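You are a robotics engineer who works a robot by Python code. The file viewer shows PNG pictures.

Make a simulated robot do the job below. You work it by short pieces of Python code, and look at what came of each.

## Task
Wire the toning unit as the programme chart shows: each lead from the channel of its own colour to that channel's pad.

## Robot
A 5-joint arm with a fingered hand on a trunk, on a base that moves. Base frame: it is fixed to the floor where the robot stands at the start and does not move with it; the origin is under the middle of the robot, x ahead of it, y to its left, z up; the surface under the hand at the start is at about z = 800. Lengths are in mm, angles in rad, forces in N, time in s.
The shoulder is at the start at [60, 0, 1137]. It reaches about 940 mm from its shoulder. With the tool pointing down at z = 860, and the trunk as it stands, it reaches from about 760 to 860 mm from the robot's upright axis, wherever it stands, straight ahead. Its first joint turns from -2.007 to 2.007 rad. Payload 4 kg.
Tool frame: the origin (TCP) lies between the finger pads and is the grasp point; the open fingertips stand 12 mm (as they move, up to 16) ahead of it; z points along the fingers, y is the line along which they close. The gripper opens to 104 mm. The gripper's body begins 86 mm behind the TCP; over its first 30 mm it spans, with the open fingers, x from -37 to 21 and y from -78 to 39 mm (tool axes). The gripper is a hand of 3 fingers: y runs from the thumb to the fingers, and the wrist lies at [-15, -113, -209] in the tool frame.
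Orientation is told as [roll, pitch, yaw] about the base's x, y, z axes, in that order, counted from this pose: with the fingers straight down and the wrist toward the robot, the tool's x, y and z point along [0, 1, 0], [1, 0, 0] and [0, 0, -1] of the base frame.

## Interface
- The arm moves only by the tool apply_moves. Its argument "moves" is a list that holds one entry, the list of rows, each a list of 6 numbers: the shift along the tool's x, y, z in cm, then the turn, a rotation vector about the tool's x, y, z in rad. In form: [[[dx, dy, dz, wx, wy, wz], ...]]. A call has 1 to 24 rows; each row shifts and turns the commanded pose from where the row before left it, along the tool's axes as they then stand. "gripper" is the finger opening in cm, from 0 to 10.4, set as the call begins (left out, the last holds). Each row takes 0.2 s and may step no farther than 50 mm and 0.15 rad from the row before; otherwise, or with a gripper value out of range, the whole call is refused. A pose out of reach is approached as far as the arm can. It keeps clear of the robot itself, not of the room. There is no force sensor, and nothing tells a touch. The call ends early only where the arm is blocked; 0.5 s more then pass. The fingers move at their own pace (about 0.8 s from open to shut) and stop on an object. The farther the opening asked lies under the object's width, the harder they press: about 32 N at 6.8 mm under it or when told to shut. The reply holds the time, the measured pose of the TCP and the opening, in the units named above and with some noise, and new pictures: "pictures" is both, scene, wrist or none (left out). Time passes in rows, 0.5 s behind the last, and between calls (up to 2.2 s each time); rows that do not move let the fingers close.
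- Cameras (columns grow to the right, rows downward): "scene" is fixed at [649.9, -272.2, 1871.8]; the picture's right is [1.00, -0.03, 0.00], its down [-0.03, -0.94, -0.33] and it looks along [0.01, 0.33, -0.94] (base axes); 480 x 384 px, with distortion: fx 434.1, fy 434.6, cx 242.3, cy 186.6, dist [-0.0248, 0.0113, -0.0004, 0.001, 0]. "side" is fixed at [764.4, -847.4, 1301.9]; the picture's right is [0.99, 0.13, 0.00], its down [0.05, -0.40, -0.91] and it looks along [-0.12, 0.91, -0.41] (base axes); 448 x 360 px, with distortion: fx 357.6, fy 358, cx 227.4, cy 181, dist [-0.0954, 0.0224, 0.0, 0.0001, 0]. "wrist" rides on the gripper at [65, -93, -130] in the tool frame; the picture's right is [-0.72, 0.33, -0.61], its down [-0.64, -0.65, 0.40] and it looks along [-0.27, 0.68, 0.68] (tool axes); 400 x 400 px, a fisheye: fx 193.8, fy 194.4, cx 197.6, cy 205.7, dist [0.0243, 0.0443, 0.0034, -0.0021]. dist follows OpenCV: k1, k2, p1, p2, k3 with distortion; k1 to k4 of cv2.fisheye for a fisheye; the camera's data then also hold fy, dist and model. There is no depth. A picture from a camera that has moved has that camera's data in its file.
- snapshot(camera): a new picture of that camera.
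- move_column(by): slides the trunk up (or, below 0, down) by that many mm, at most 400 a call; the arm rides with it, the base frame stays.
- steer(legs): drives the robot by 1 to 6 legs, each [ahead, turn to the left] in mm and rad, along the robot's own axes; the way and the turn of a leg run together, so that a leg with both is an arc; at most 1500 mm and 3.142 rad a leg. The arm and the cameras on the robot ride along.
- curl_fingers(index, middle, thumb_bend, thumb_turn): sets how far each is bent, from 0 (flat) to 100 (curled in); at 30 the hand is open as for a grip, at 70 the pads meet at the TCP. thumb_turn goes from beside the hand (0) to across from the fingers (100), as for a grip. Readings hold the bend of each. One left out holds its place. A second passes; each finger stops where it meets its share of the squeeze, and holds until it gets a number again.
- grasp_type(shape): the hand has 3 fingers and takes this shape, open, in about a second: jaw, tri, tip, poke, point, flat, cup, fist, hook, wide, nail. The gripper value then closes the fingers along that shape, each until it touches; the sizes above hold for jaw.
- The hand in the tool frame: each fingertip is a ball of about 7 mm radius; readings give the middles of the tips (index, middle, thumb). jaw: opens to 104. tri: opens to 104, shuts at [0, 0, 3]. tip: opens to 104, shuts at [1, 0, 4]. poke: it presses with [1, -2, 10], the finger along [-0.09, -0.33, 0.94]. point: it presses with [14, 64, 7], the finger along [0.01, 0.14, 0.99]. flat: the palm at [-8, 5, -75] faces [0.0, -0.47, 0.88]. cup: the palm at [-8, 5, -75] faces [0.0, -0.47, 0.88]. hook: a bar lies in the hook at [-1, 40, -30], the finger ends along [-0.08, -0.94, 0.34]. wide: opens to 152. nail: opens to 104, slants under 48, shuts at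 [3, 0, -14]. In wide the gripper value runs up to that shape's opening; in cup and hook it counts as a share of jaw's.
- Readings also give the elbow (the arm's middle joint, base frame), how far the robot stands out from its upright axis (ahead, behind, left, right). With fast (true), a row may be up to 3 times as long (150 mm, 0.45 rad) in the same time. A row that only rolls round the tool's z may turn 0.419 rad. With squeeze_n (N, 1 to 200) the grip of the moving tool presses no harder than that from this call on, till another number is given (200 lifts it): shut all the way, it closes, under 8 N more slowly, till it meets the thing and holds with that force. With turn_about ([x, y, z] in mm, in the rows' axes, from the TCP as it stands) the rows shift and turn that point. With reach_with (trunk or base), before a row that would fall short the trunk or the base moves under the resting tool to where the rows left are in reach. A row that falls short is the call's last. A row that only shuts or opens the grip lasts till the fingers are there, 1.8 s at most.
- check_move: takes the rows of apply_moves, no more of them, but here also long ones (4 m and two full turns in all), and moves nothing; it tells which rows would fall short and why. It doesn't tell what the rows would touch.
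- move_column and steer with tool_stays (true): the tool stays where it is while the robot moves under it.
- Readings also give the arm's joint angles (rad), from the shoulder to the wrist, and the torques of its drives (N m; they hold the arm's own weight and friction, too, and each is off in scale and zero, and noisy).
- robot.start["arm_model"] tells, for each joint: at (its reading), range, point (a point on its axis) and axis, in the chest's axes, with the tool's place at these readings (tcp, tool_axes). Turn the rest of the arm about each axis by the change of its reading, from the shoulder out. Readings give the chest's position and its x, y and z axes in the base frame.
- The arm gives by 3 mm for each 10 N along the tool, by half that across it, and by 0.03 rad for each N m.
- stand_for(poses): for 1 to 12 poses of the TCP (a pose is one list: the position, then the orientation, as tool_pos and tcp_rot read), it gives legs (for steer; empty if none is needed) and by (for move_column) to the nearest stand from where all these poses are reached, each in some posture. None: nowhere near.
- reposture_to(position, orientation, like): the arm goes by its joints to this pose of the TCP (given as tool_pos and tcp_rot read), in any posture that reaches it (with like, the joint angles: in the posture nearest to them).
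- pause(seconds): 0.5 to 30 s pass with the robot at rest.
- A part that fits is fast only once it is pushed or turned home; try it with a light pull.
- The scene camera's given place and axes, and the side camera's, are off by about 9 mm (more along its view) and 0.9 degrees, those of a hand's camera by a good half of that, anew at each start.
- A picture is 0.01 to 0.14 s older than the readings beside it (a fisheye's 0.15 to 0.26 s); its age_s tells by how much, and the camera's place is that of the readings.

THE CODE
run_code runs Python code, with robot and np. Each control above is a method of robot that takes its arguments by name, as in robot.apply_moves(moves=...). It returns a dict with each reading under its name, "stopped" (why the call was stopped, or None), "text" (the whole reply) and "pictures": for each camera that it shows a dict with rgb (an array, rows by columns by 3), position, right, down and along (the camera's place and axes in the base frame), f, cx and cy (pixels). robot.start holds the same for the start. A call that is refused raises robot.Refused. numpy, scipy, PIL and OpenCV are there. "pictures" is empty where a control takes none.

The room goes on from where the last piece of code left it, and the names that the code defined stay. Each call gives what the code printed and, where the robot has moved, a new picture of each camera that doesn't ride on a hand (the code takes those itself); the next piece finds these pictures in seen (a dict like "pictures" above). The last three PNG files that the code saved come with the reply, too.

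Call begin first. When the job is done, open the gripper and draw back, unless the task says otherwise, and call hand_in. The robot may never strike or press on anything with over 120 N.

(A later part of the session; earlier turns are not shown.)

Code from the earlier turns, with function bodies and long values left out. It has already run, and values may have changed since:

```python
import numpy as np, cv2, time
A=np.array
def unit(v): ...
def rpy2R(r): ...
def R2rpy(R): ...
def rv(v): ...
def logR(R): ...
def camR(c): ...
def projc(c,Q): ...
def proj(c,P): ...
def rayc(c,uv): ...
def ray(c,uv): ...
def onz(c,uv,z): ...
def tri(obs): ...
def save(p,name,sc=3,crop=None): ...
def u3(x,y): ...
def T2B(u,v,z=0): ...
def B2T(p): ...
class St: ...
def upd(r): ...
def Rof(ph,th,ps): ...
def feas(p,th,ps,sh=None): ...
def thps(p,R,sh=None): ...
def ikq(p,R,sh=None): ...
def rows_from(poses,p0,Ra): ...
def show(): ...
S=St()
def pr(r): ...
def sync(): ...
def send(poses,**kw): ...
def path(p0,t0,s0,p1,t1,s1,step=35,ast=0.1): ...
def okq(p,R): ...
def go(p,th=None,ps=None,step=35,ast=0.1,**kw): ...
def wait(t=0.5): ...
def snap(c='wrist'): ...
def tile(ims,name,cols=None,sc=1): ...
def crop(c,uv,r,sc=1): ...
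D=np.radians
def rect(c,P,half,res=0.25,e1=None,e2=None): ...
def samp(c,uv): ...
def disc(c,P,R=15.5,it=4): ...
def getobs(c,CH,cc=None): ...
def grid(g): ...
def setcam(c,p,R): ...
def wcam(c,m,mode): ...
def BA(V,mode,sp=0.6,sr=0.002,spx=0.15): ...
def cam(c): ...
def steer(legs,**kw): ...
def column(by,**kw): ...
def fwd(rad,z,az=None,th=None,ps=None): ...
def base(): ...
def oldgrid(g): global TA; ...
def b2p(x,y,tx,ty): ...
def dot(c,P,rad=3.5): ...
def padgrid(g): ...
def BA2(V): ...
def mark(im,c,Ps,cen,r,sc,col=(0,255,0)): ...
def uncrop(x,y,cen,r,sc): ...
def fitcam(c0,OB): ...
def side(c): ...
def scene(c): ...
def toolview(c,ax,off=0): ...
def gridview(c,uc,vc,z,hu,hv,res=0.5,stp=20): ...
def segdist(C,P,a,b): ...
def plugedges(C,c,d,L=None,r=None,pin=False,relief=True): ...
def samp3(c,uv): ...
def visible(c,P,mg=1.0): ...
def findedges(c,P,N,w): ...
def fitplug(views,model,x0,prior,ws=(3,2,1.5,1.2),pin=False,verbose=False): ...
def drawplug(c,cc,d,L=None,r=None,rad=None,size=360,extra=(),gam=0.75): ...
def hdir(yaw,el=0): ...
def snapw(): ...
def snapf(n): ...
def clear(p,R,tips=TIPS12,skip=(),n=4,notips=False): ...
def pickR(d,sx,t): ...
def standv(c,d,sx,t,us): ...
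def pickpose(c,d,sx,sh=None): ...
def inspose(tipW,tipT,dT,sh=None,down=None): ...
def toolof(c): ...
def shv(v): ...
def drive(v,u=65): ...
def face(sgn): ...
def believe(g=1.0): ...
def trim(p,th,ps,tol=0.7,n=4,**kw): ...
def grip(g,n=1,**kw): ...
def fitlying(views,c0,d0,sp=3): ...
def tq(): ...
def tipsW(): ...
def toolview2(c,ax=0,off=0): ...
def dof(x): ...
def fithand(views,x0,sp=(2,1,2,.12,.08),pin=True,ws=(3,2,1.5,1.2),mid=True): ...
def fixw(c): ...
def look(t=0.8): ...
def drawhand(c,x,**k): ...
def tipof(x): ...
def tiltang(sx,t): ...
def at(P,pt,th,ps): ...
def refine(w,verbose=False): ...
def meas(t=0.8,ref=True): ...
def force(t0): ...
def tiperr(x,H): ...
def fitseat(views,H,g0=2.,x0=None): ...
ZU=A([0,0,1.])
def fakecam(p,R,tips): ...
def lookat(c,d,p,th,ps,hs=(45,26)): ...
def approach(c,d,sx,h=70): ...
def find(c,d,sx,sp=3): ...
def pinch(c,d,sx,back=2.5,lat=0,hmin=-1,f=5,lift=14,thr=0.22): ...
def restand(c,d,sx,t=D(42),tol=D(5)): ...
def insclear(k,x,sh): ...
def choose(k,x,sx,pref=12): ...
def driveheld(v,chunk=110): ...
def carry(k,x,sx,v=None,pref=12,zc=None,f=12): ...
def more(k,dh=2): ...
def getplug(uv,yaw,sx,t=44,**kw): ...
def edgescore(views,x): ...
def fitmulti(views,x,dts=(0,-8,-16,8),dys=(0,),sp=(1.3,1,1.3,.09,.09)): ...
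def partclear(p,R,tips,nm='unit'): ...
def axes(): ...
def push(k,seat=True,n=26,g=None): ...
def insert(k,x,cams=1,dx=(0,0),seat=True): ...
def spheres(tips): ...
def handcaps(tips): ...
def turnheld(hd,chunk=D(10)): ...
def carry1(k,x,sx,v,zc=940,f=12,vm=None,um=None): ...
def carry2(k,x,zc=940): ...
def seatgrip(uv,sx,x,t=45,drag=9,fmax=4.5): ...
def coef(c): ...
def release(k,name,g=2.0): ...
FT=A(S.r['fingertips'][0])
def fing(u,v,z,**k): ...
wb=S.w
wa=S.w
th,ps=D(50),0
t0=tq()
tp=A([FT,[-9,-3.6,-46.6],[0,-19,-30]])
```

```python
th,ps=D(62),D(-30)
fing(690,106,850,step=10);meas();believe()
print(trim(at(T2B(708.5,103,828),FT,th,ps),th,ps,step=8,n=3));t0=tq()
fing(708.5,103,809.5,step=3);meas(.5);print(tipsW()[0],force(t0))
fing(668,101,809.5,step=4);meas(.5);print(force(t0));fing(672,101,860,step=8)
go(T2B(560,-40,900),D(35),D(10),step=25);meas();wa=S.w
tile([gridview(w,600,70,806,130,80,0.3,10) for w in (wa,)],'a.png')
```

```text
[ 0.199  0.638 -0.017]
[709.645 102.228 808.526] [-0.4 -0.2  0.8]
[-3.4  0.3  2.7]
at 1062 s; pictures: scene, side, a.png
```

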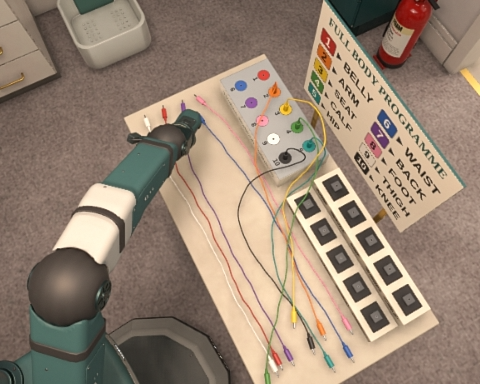

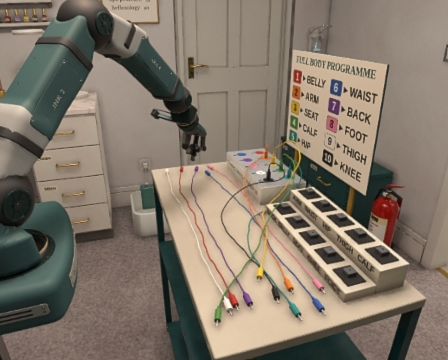

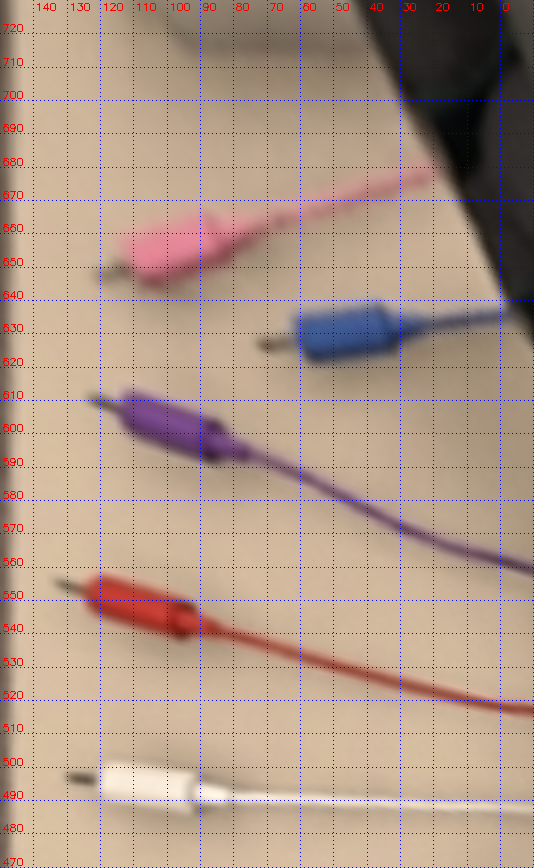

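```python
go(T2B(560,-60,1000),D(45),D(20),step=25);upd(robot.grasp_type(shape='nail'));grip(1.8,3,squeeze_n=5)
fwd(480,1020,D(5));steer([[-15,0],[0,D(90)-base()[2]]]);print(base())
c1,d1=getplug((494,106),85,1,t=45)
x=pinch(c1,d1,1,back=3)
```

```text
[  63.868 -541.64     1.553]
lying [495.  103.4 805.8] 83.0 [0.24 0.22 0.29 0.01] [24, 23] 0.48
lying [495.  103.4 805.8] 83.0 [0.24 0.22 0.29 0.01] [24, 23] 0.45
lying [494.8 103.3 805.8] 83.3 [0.25 0.22 0.29 0.01] [25, 24] 0.52
lying [494.8 103.2 805.8] 83.3 [0.25 0.22 0.29 0.01] [25, 24] 0.52
tilt 44.4 clear [(167.5, 'unit', 2), (287.2, 'plug2', 2)]
touch 0.0 [0.1 0.1 1.2] [807.6 808.7] [-1.1  1.5  5.1]
shut 10.1 [[4.3, 11.2, -14.0], [-8.9, -2.6, -53.1], [3.2, -13.2, -15.9]] [808.1 808.7]
lifted 8.6 [[3.9, 11.4, -12.8], [-9.2, -3.0, -53.8], [3.0, -13.5, -14.7]]
hand c [  4.   -1.  -12.3] tilt,yaw [36.   1.6] tip [25.  -0.2  3. ] along -1.2 off 0.9 sd [0.24 0.47 0.64] [3.6 2.6] [25] 0.54 score 1098
at 1108 s; pictures: scene, side, f.png, p.png
```

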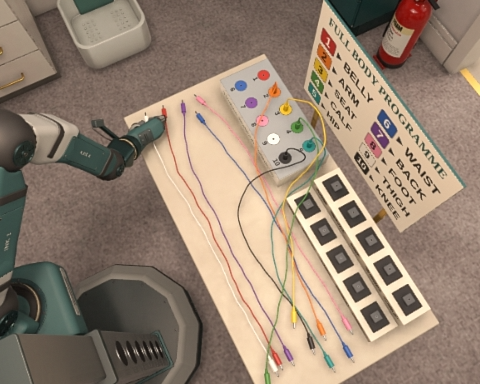

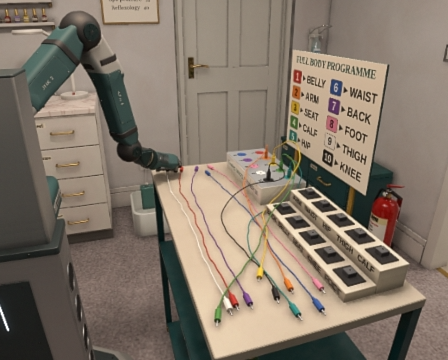

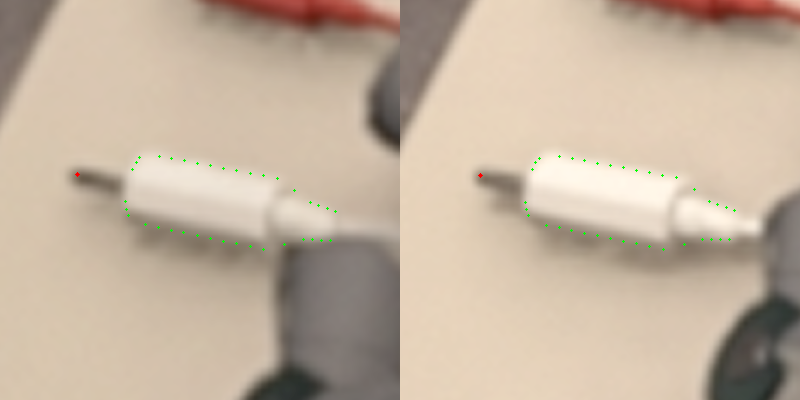

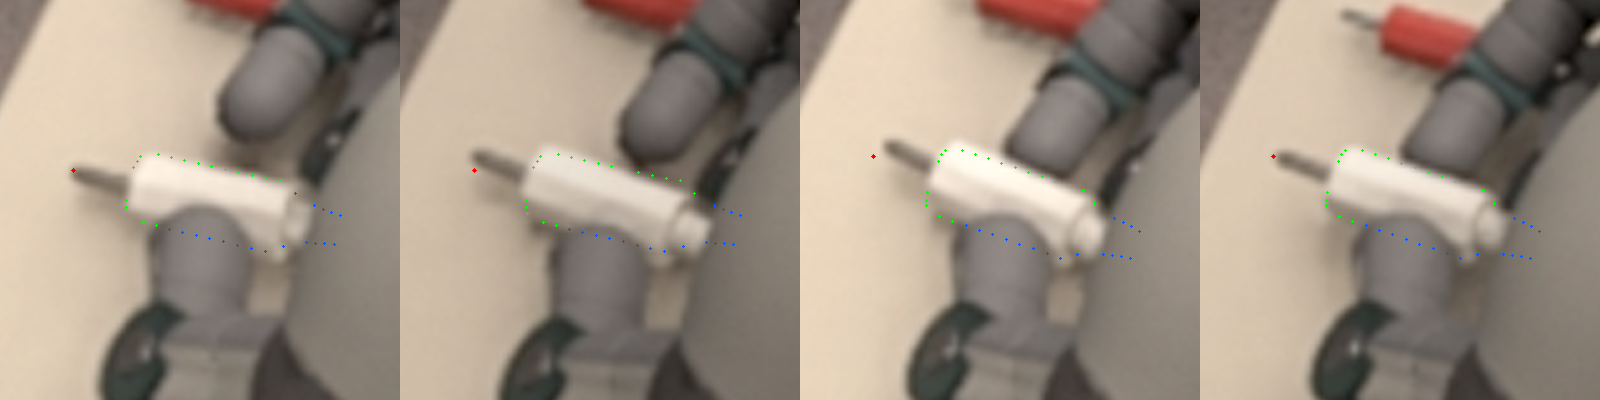

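```python
def carry(k,x,sx,pref=12,zc=945,v=None,**kw):
    carry1(k,x,sx,choose(k,x,sx,pref) if v is None else v,zc=zc,**kw);return carry2(k,x,zc=zc)
x=carry(9,x,1)
```

```text
stand v -252 az 10 (24.1, 'plug10', 4) 523
hand c [  4.5  -0.9 -12.3] tilt,yaw [39.9  2.4] tip [24.4  0.2  4.3] along -3.1 off 0.9 sd [0.14 0.22 0.24] [1.1 1.1] [24, 26, 17] 0.59 score 3346
clear ((24.2, 'plug10', 4), np.float64(531.0816566428665), np.True_)
[ 0.506 -0.679 -0.237]
hand c [  4.8  -1.4 -12.2] tilt,yaw [39.2  2.7] tip [25.  -0.1  4.2] along -3.3 off 0.6 sd [0.16 0.22 0.27] [1.3 1.2] [23, 21, 20] 0.69
width 8.4 (24.0, 'plug10', 4)
at 1126 s; pictures: scene, side, h.png, w.png
```

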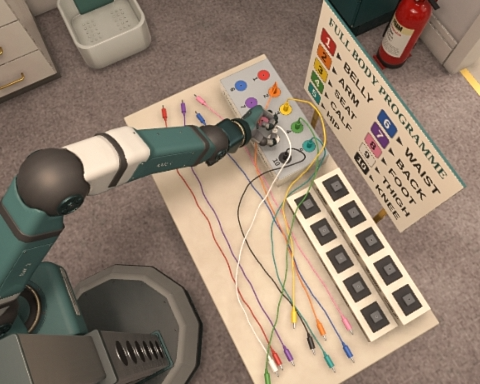

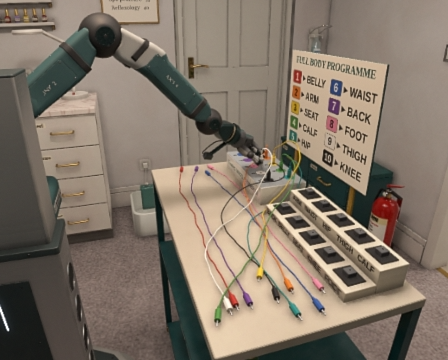

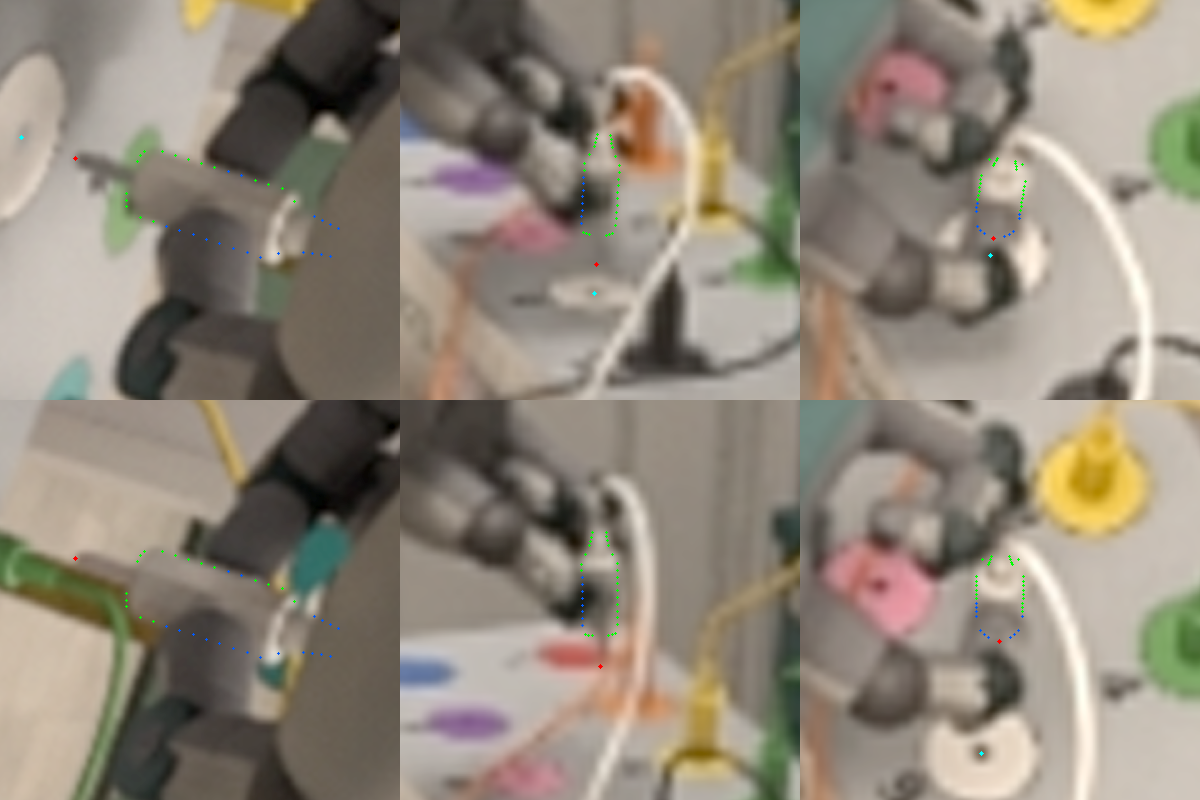

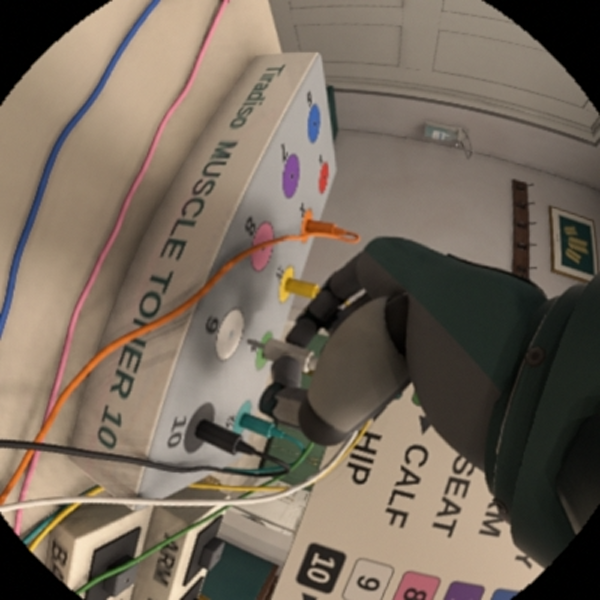

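```python
ok=insert(9,x)
if ok: release(9,'white',2.3)
```

```text
hand c [  4.5  -1.5 -12.2] tilt,yaw [39.7  1.1] tip [24.5 -1.   4.4] along -2.7 off 1.9 sd [0.16 0.25 0.32] [1.5 1.3] [25] 0.72
hover [-0.2 -1.5  2.7]
hand c [  4.3  -1.5 -12.2] tilt,yaw [40.   0.3] tip [24.2 -1.4  4.5] along -2.5 off 2.0 sd [0.17 0.25 0.32] [1.6 1.3] [23] 0.68
hover [-0.2  0.1  3.2]
-1 [ 0.1 -0.9 -0.8] 7.4 [0.4 0.4 0.1]
-3 [-0.2 -0.7 -2.3] 7.4 [ 0.4 -0.   1.6]
-5 [-0.   0.4 -3.9] 7.2 [-0.7  0.1  3.4]
-7 [-0.6 -0.8 -5.9] 7.1 [-0.7  0.7  3. ]
hand c [  4.2  -1.3 -12.6] tilt,yaw [42.6  0.7] tip [23.4 -1.   5. ] along -2.8 off 0.4 sd [0.27 0.5  0.71] [4.5 3.2] [25] 0.7
[ 0.9  0.5 -6.6] 7.1 [-0.8 -0.   5.8]   gap 6.7 (sd 0.2) lean [3.  4.7] [16, 18, 17] 0.77
[-0.3 -0.3 -8.2] 6.9 [-1.3 -0.   7.9]   gap 5.4 (sd 0.2) lean [0.7 1.9] [14, 17, 20] 0.59
[-0.2 -0.3 -9. ] 6.9 [-1.5  0.1  9.9]   gap 4.8 (sd 0.2) lean [-0.3  2. ] [10, 18, 17] 0.65
[  0.2   0.4 -10. ] 7.2 [-2.5 -2.5 11.7]   gap 4.3 (sd 0.2) lean [1.8 4.2] [14, 17, 19] 0.68
[  0.   -0.1 -13.1] 6.7 [-2.1 -1.2  9.9]   gap 0.8 (sd 0.1) lean [-0.2  2.6] [15, 18, 22] 0.65
[ -0.1   0.  -13.3] 6.8 [-1.6 -1.2  9.4]   gap 0.6 (sd 0.1) lean [0.1 3.6] [14, 18, 23] 0.59
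[  0.3  -0.5 -13.8] 6.8 [-3.4 -3.4 13.9]   gap 0.2 (sd 0.1) lean [0.9 1.4] [12, 17, 18] 0.8
[  0.3  -0.5 -13.9] 6.8 [-3.4 -2.9 16.2]   gap 0.4 (sd 0.1) lean [0.3 1.5] [11, 18, 21] 0.69
HOME
eased [2.8 1.2 0.4]
open 24.1 [-2.7  2.6  1.9]
way out (8, 3)
  gap 1.1 (sd 0.3) lean [-2.9 -3.5] [24, 26] 0.81
at 1158 s; pictures: scene, side, i.png, r.png
```

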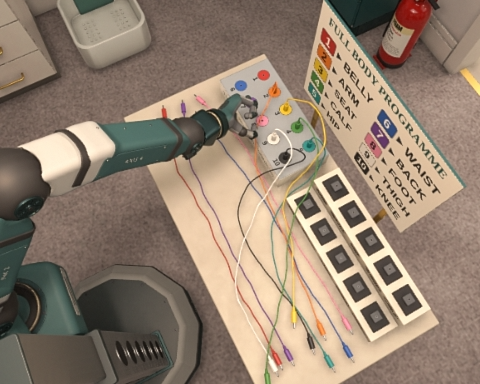

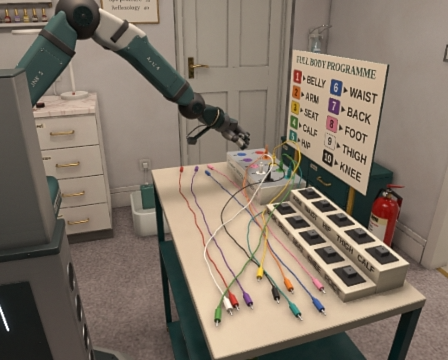

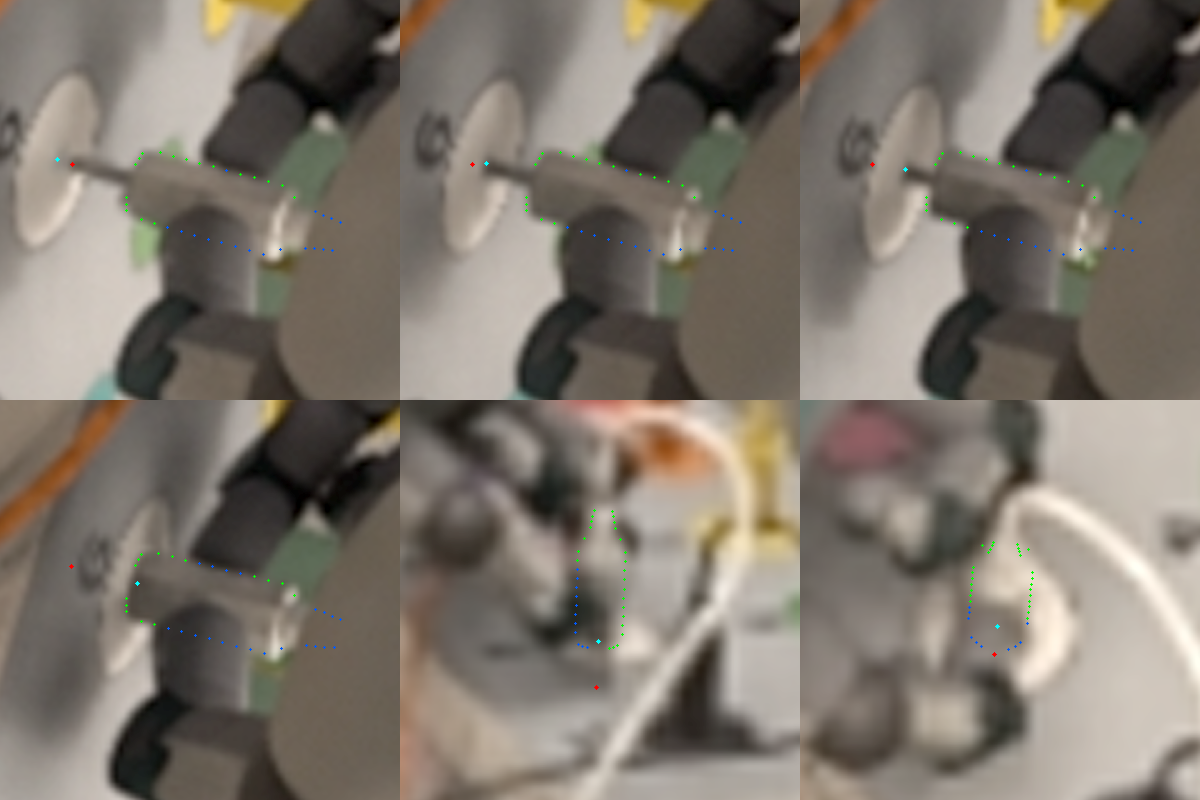

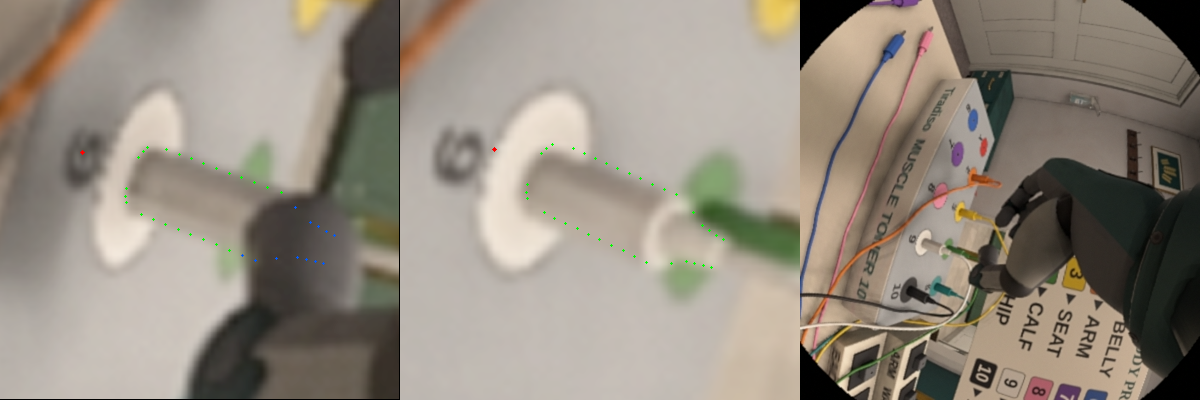

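```python
go(T2B(730,-120,985),D(25),D(-20),step=25);meas();wa=S.w
go(T2B(720,-60,975),D(25),D(25),step=25);meas();wb=S.w
tile([gridview(w,770,-60,860,90,150,0.4,20) for w in (wa,wb)]+[gridview(snapf('scene'),770,-60,860,90,150,0.4,20)],'a.png',2)
```

```text
at 1164 s; pictures: scene, side, a.png
```

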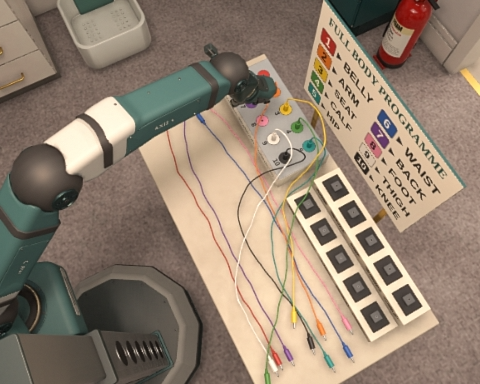

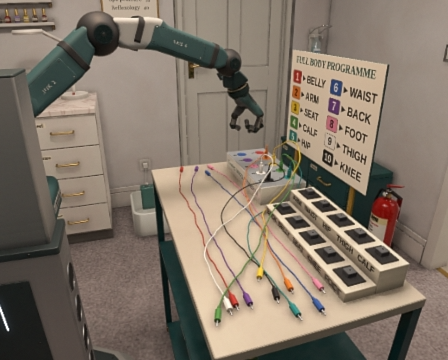

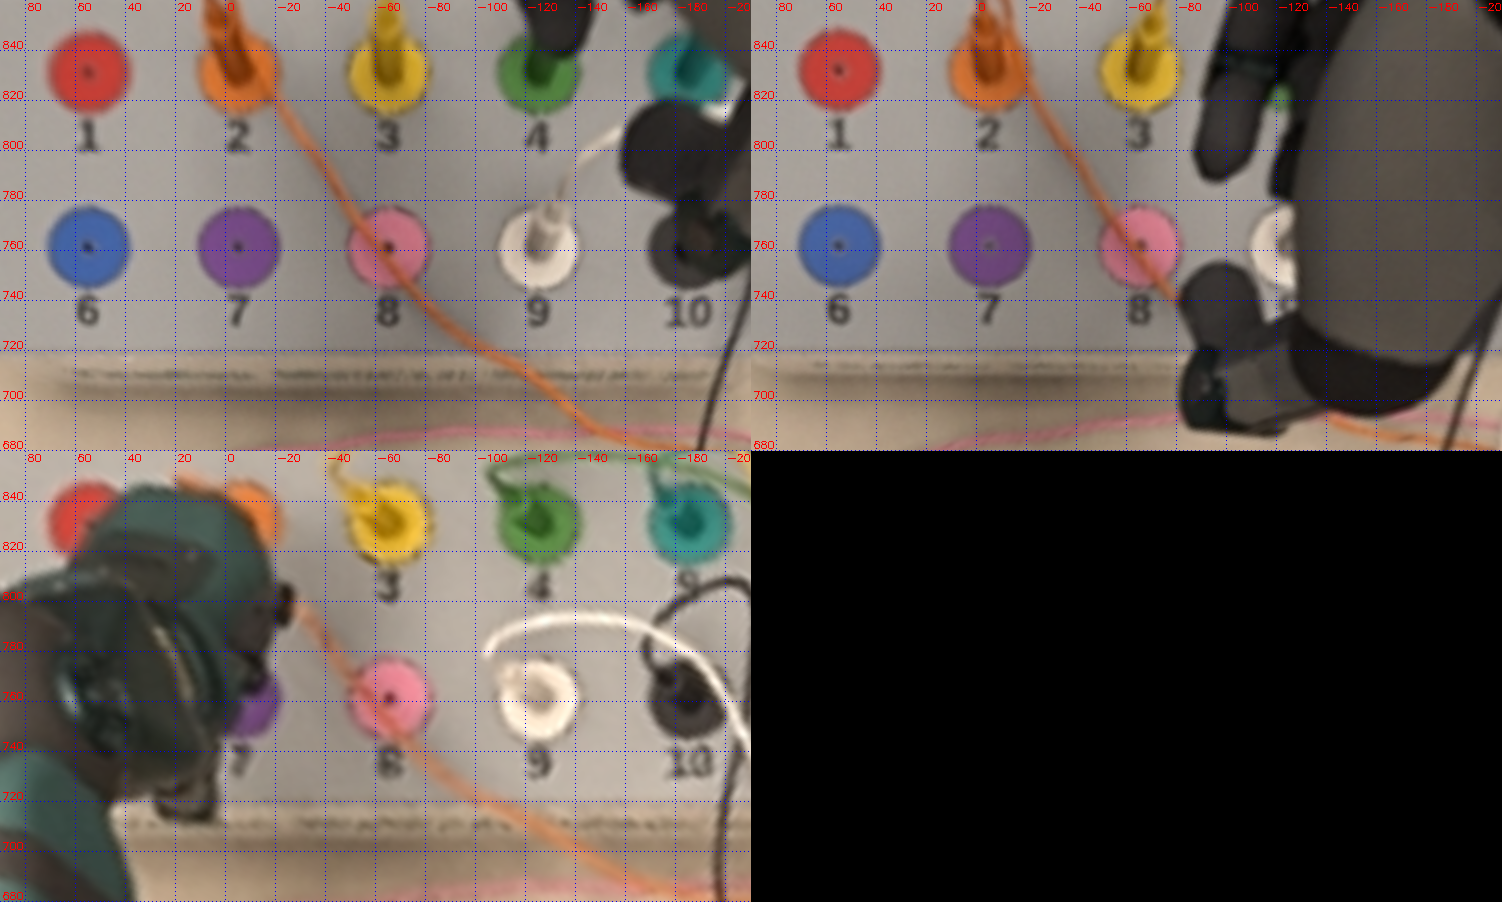

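```python
upd(robot.grasp_type(shape='poke'));wait(.5);FT=A(S.r['fingertips'][0]);th,ps=D(50),0
tp=A([FT,[-9,-3.6,-46.6],[0,-19,-30]])
for u,v in ((768,-80),(748,-46)):
    p=at(T2B(u,v,868.5),FT,th,ps);print(clear(p,feas(p,th,ps),tp,skip=('unit',),n=3))
fing(768,-80,930,step=20);print(trim(at(T2B(768,-80,880),FT,th,ps),th,ps,step=10,n=3));t0=tq()
for z in (871,869.5,868.5,867.5):
    fing(768,-80,z,step=3);meas(.5);print(tipsW()[0],force(t0))
    if force(t0)[2]>0.8: fing(768,-80,z+0.7);break
z=B2T(S.cp+S.cR_@FT)[2]
fing(748,-44,z,step=3);fing(752,-50,z+50,step=8)
go(T2B(720,-120,975),D(30),D(-10),step=25);meas();wa=S.w
tile([gridview(wa,770,-60,860,90,150,0.4,20)],'a.png',2)
```

```text
[(23.1, 'plug9', 7), (32.8, 'plug3', 8), (41.9, 'plug4', 8)]
[(46.9, 'plug3', 8), (56.9, 'plug9', 7), (61.7, 'table', 0)]
[-0.291  0.479  0.273]
[766.926 -79.68  870.256] [ 0.4 -0.2 -0.5]
[767.309 -79.655 868.188] [ 0.7 -0.1 -0.6]
[767.446 -79.622 867.036] [ 0.5 -0.1 -0.4]
[767.142 -79.758 866.747] [-0.9 -0.3  1.3]
at 1184 s; pictures: scene, side, a.png
```

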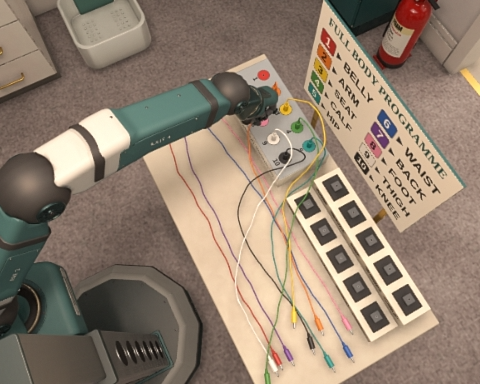

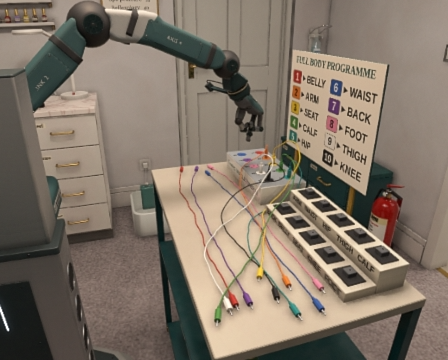

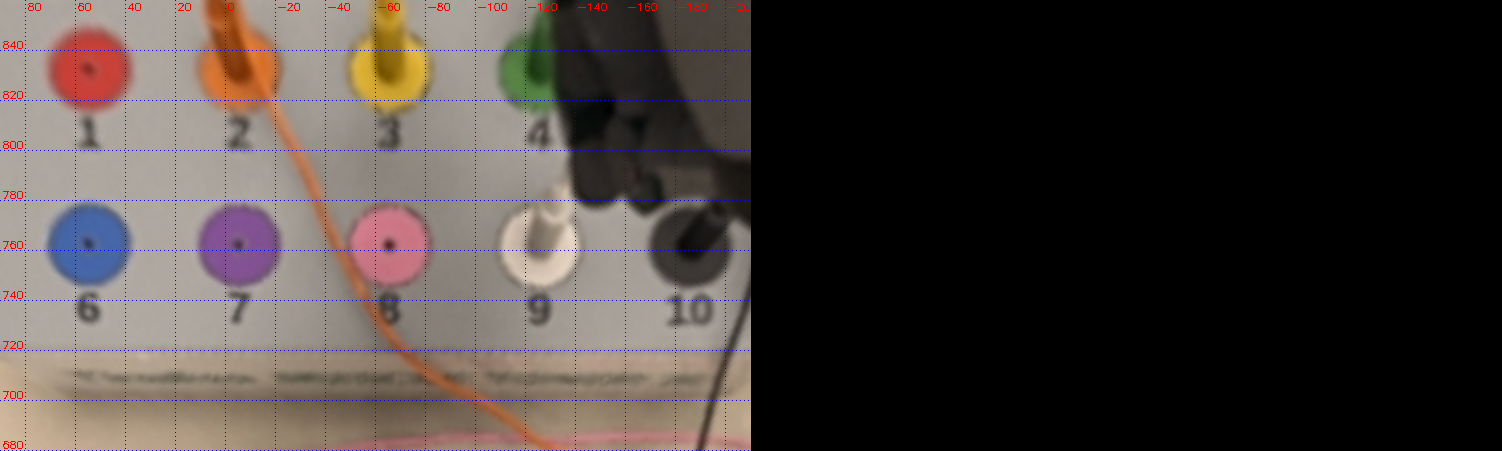

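```python
upd(robot.grasp_type(shape='nail'));grip(1.8,3,squeeze_n=5)
c1,d1=getplug((603,98),69,1,t=45,g=1.7)
x=pinch(c1,d1,1,back=3.5,lat=1.2)
```

```text
lying [601.4  97.7 806.4] 70.7 [0.19 0.14 0.25 0.01] [35, 36] 0.76
lying [601.4  97.7 806.4] 70.7 [0.19 0.14 0.25 0.01] [35, 36] 0.75
tilt 41.3 clear [(67.0, 'unit', 2), (187.2, 'plug2', 2)]
touch 3.0 [ 2.8 -5.1  8.5] [816.3 815.1] [-1.9  3.8  9. ]
shut 7.3 [[3.2, 10.5, -13.6], [-7.4, -3.3, -57.1], [3.3, -13.7, -14.9]] [808.5 809.6]
lifted 6.3 [[2.6, 8.8, -13.8], [-8.4, -2.6, -54.3], [1.8, -12.9, -14.9]]
hand c [ 6.9 -1.7 -6.4] tilt,yaw [47.7 -0.6] tip [24.4 -2.  12.9] along -9.1 off 1.9 sd [0.23 0.47 0.74] [3.2 2.3] [27] 0.52 score 1177
at 1210 s; pictures: scene, side, f.png, p.png
```

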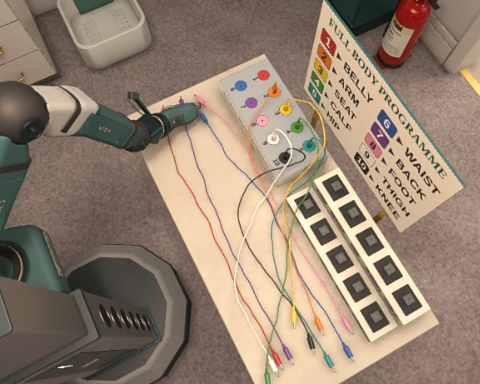

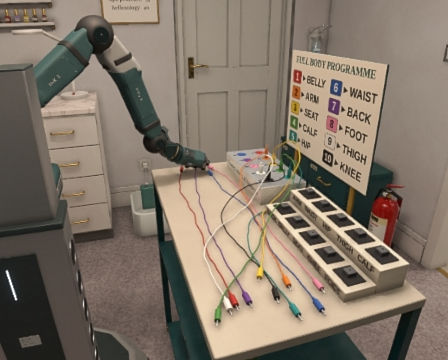

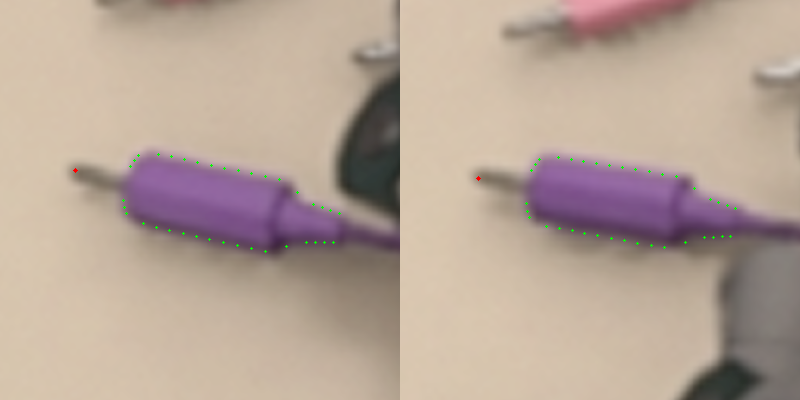

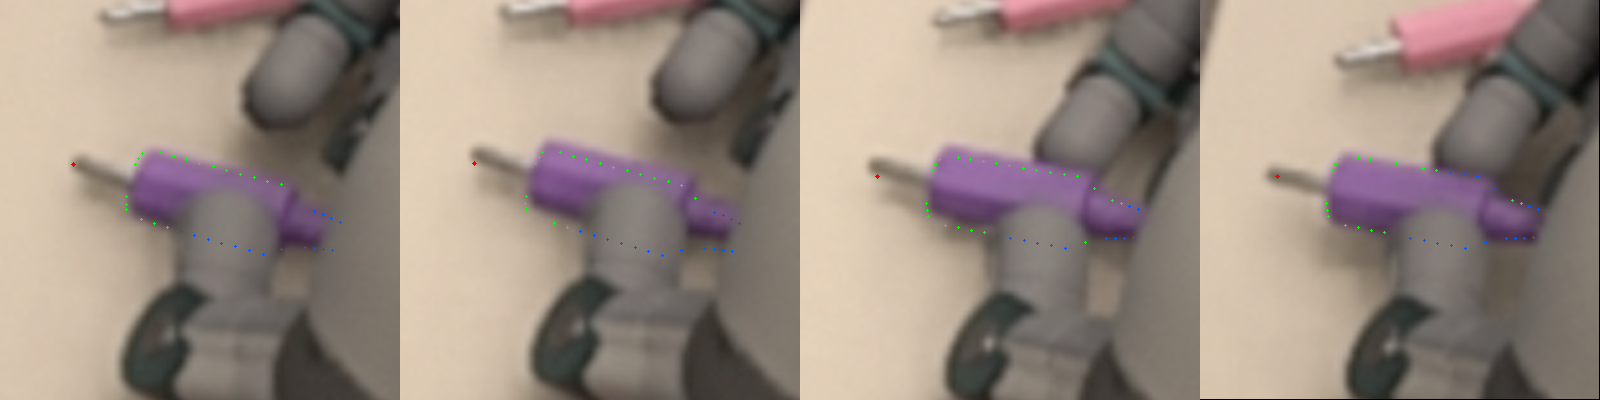

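```python
def setdown(uv,x,sx,g=1.9):
    th,ps=thps(S.cp,S.cR_);go(S.cp+25*ZU,step=10)
    go(at(T2B(*uv,840),x[:3],th,ps),step=15);trim(at(T2B(*uv,816),x[:3],th,ps),th,ps,step=6,n=2,tol=1);t0=tq()
    for h in (810,808,806.5,805):
        go(at(T2B(*uv,h),x[:3],th,ps),step=2);meas(.5)
        if force(t0)[2]>1.5: break
    cw=S.mp+S.mR@x[:3];dw=S.mR@dof(x);dw[2]=0;dw=unit(dw);cw[2]=805.8
    grip(g,4,squeeze_n=5);wait(.5);go(S.cp+50*ZU,step=10);return cw,dw
cw,dw=setdown((578,22),x,1)
p,R,t=pickpose(cw,dw,1);ws=lookat(cw,dw,p,*thps(p,R))
tile([gridview(w,585,50,806,80,80,0.3,10) for w in ws],'a.png');print(B2T(cw),B2T(dw),np.degrees(t))
c1,d1=fitlying(ws,cw,dw)
```

```text
[577.115  21.576 805.8  ] [0.433 0.901 0.   ] 41.583858161184324
lying [577.3  23.2 805.8] 63.4 [0.33 0.26 0.3  0.02] [8, 8] 1.0
at 1227 s; pictures: scene, side, a.png
```

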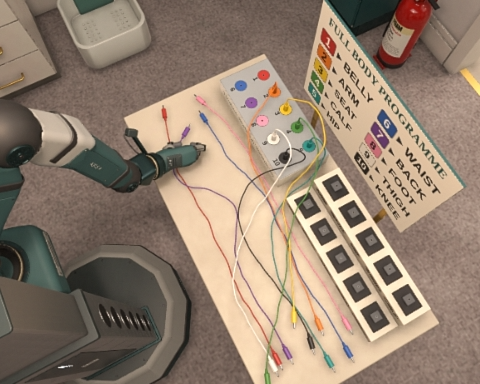

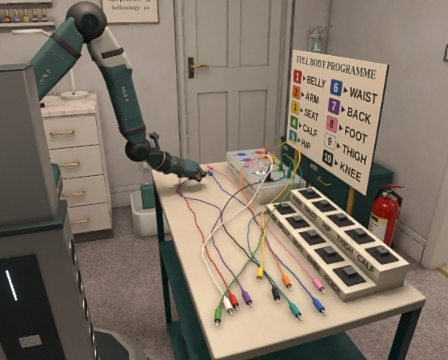

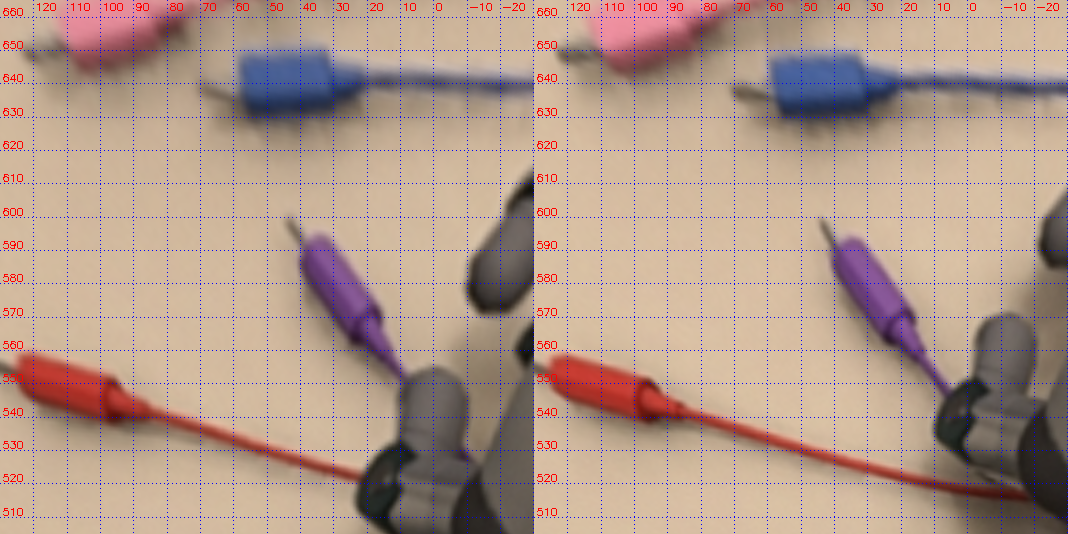

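```python
c1,d1=getplug((577,29),36,1,t=45)
x=pinch(c1,d1,1,back=3)
```

```text
lying [576.8  27.5 805.9] 36.2 [0.31 0.12 0.29 0.01] [35, 36] 0.66
lying [576.8  27.5 805.9] 36.2 [0.31 0.12 0.29 0.01] [35, 36] 0.64
tilt 43.9 clear [(116.8, 'unit', 1), (184.5, 'plug9', 2)]
touch -1.0 [ 1.1 -0.7  1.4] [808.  808.2] [-0.2  0.7  4.6]
shut 9.4 [[3.7, 11.2, -14.5], [-8.8, -2.5, -52.1], [2.8, -13.8, -16.1]] [808.1 808.5]
lifted 8.4 [[3.8, 10.1, -14.2], [-8.9, -4.3, -53.3], [2.5, -12.9, -16.2]]
hand c [  5.5  -1.  -10.6] tilt,yaw [42.5  6.4] tip [24.5  1.9  6.8] along -4.8 off 1.8 sd [0.24 0.47 0.68] [3.5 2.4] [22] 0.36 score 1142
at 1251 s; pictures: scene, side, f.png, p.png
```

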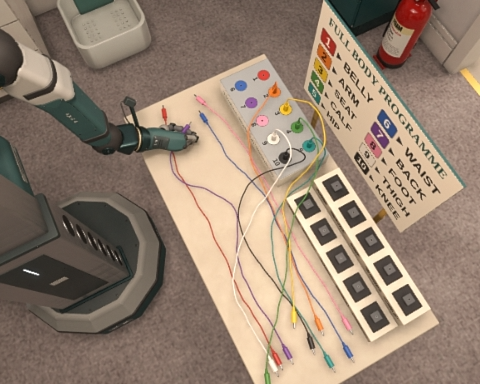

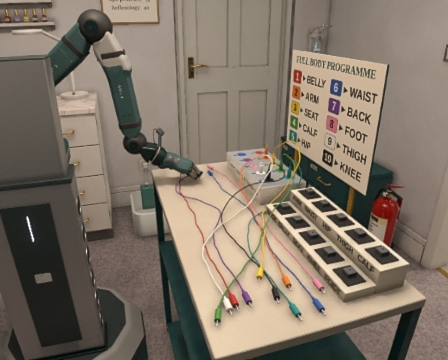

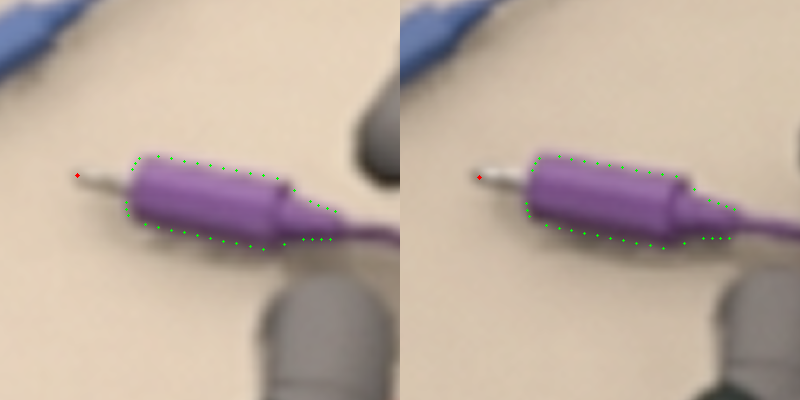

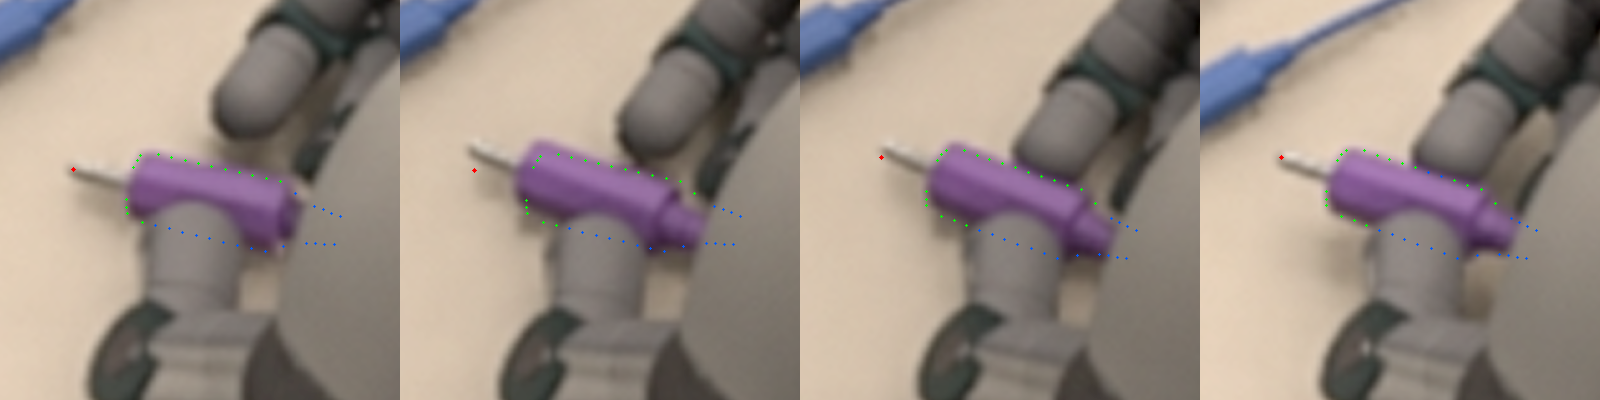

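```python
x=carry(7,x,1,pref=6)
```

```text
stand v -79 az 6 (48.0, 'plug2', 1) 538
hand c [  5.6  -1.6 -10.5] tilt,yaw [40.5  1.9] tip [25.4 -0.8  6.4] along -4.2 off 0.7 sd [0.12 0.19 0.23] [1. 1.] [23, 26, 15] 0.48 score 3577
clear ((47.3, 'plug2', 1), np.float64(528.2933560035799), np.True_)
[-0.369  0.482  0.436]
hand c [  5.2  -1.6 -10.2] tilt,yaw [41.   2.8] tip [24.8 -0.3  6.8] along -4.0 off 1.1 sd [0.11 0.18 0.21] [1.1 1. ] [26, 25, 19] 0.56
width 7.0 (47.8, 'plug2', 1)
at 1274 s; pictures: scene, side, h.png, w.png
```

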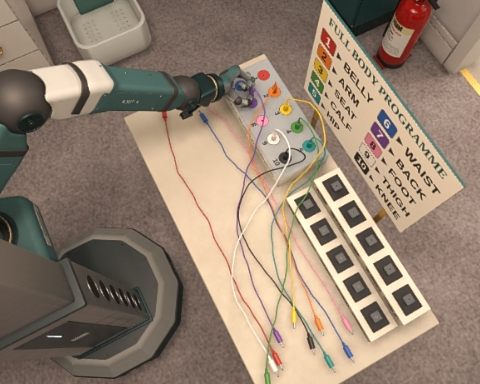

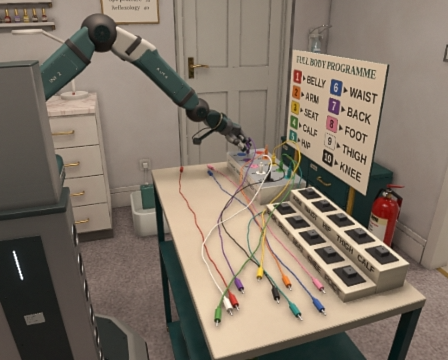

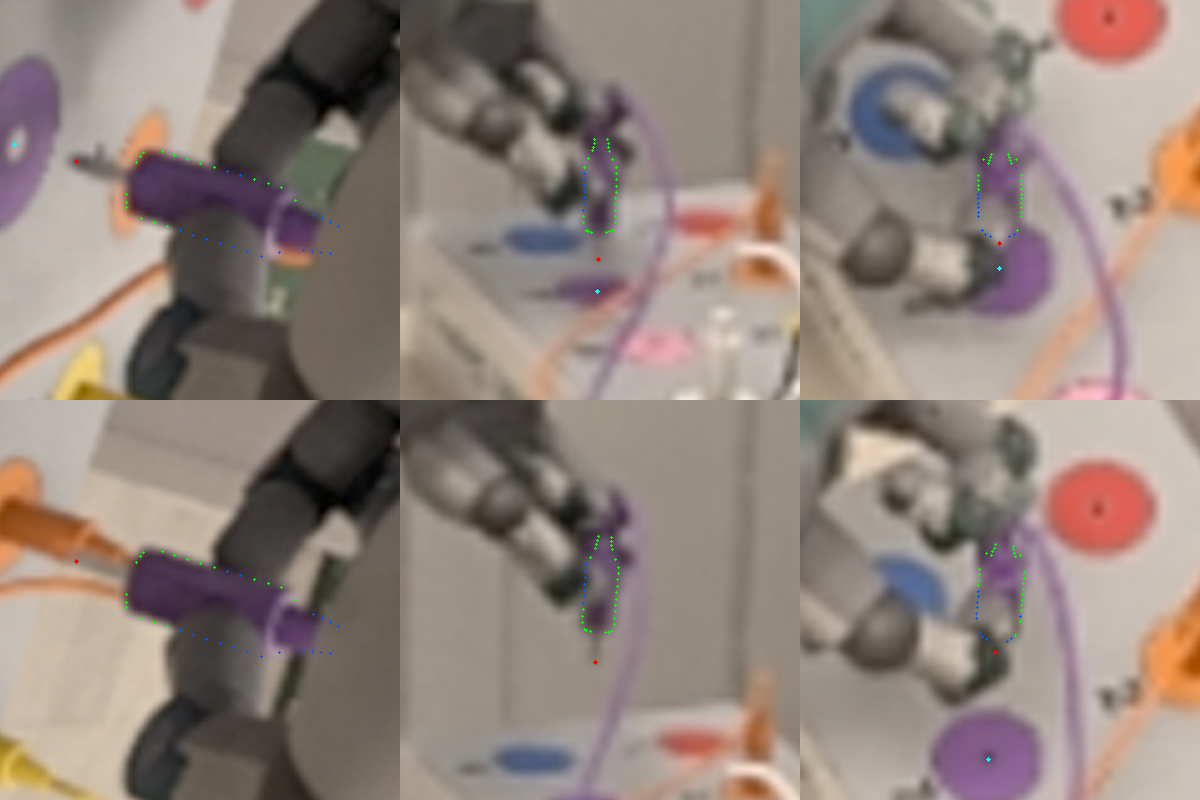

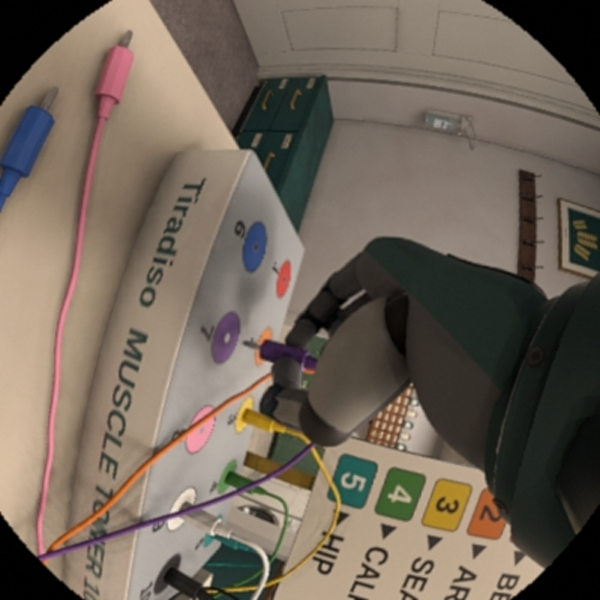

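```python
ok=insert(7,x)
if ok:
    release(7,'purple',2.3);go(T2B(720,-120,985),D(30),D(-10),step=25);meas();save(gridview(S.w,720,-20,860,140,170,0.4,20),'a.png',1)
```

```text
hand c [  5.4  -1.7 -10.1] tilt,yaw [41.7  1.7] tip [24.8 -0.9  7.2] along -5.2 off 1.6 sd [0.16 0.25 0.33] [1.6 1.4] [24] 0.6
hover [-0.8 -0.5  3. ]
hand c [  5.4  -1.6 -10.2] tilt,yaw [42.1  1.4] tip [24.7 -1.   7.3] along -5.2 off 1.6 sd [0.15 0.24 0.33] [1.5 1.3] [24] 0.52
hover [-0.3 -0.5  3.2]
-1 [ 0.2 -0.2 -0.6] 6.7 [ 0.2 -0.  -0.3]
-3 [ 0.1  0.5 -2.2] 6.7 [-0.1 -0.1  1.8]
-5 [ 1.9  2.1 -3.3] 6.3 [3.5 5.5 4.4]
-7 [-0.3 -0.5 -7. ] 6.0 [-0.3  0.8  0.9]
hand c [ 4.1 -2.  -9.3] tilt,yaw [37.9  3.8] tip [24.5 -0.2  6.6] along -3.5 off 3.4 sd [0.34 0.5  0.73] [4.8 3.3] [22] 0.6
[ 0.4 -0.4 -7.2] 5.3 [-1.2  1.3  5.7]   gap 9.3 (sd 0.2) lean [-1.7 -5.9] [18, 12, 9] 0.9
[ 0.3  0.5 -7.9] 5.1 [-0.7  1.9  7.1]   gap 9.3 (sd 0.2) lean [-0.2 -2.8] [17, 15, 8] 0.71
[ 0.5  0.9 -8.2] 5.1 [-4.   1.7  9.6]   gap 9.2 (sd 0.1) lean [-0.6 -2. ] [17, 11, 11] 0.59
[-0.3  0.5 -9.5] 4.9 [-3.2  0.4 10.2]   gap 9.1 (sd 0.2) lean [-2.6 -5.2] [15, 13, 11] 0.85
[  0.5   1.  -10. ] 5.1 [-3.3 -0.1 11.7]   gap 8.8 (sd 0.1) lean [-2.  -2.7] [15, 14, 12] 0.75
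[-0.2  0.5 -9.9] 5.2 [-4.5  1.2 13.5]   gap 8.8 (sd 0.2) lean [-1.1 -4.2] [13, 12, 8] 0.88
[ -0.5   1.  -11. ] 5.3 [-6.   1.3 15.2]   gap 8.3 (sd 0.2) lean [-0.3 -3.1] [13, 13, 10] 0.86
eased [ -0.4   0.9 -10.4] [-3.7  2.2  3.8]
[ -0.3   0.9 -10.5] 5.0 [-5.1  1.8  7.7]   gap 8.3 (sd 0.1) lean [-3.5 -2.8] [13, 17, 12] 0.72
[ -0.1   0.7 -10.6] 5.1 [-4.7  3.8  9.7]   gap 7.5 (sd 0.1) lean [ 8.2 -3.7] [12, 21, 24] 0.69
[  0.5   0.6 -10.9] 5.1 [-6.5  2.2 11.9]   gap 7.4 (sd 0.1) lean [ 8.9 -3.9] [12, 18, 20] 0.67
[ -1.5   1.3 -15. ] 4.4 [-7.   4.8  6.3]   gap 4.0 (sd 0.1) lean [ 8.9 -0.7] [13, 18, 23] 0.68
[ -0.6   0.5 -13.7] 4.9 [-4.2  6.9 12.5]   gap 5.3 (sd 0.2) lean [ 8.1 -4.3] [9, 19, 23] 0.66
[ -1.    0.4 -14.3] 5.3 [-5.   7.2 15.1]   gap 4.3 (sd 1.2) lean [ 7.1 -4. ] [5, 19, 24] 0.62
eased [ -0.9   0.7 -14.4] [-2.1 10.3  0.1]
[ -0.8   0.8 -14.5] 4.9 [-4.4  7.8  4.3]   gap 4.7 (sd 0.3) lean [ 8.1 -2.3] [8, 19, 25] 0.67
[ -0.6  -0.1 -14. ] 5.1 [-5.   8.3 10.4]   gap 7.5 (sd 0.2) lean [ 7.1 -5.2] [7, 20, 23] 0.69
[ -0.4   0.1 -14.2] 5.0 [-7.7  6.  13.3]   gap 7.5 (sd 0.2) lean [ 7.4 -4.6] [7, 20, 23] 0.69
[ -1.4  -0.3 -14.3] 5.1 [-6.9  6.6 15.1]   gap 7.3 (sd 0.2) lean [ 7.2 -5.8] [7, 20, 24] 0.64
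eased [ -0.9   1.  -14.5] [-3.7  6.8  0.7]
[ -2.2  -0.4 -15.5] 4.9 [-4.9  6.9  4. ]   gap 7.5 (sd 0.2) lean [-3.4 -8. ] [7, 16, 12] 0.97
[ -1.1   0.1 -16.1] 5.1 [-7.8  6.   7.1]   gap 7.0 (sd 0.2) lean [ 1.1 -6.3] [7, 17, 15] 0.92
[ -0.9  -0.  -16.1] 5.8 [-9.8  5.3 11. ]   gap 7.0 (sd 0.2) lean [ 7.5 -7.4] [6, 20, 28] 0.76
[ -0.5   0.4 -16.2] 5.6 [-11.7   3.1  13.1]   gap 7.5 (sd 0.2) lean [ 7.4 -6.6] [7, 24, 25] 0.78
[ -0.6   1.3 -17.6] 6.6 [-9.3  6.  14.1]   gap 7.1 (sd 0.2) lean [-0.2 -4.8] [8, 14, 10] 0.87
[ -0.8   0.3 -19.1] 6.7 [-10.7   6.6  14.3]   gap 7.4 (sd 0.3) lean [-3.3 -9. ] [7, 14, 11] 1.06
slipped
at 1322 s; pictures: scene, side, i.png
```

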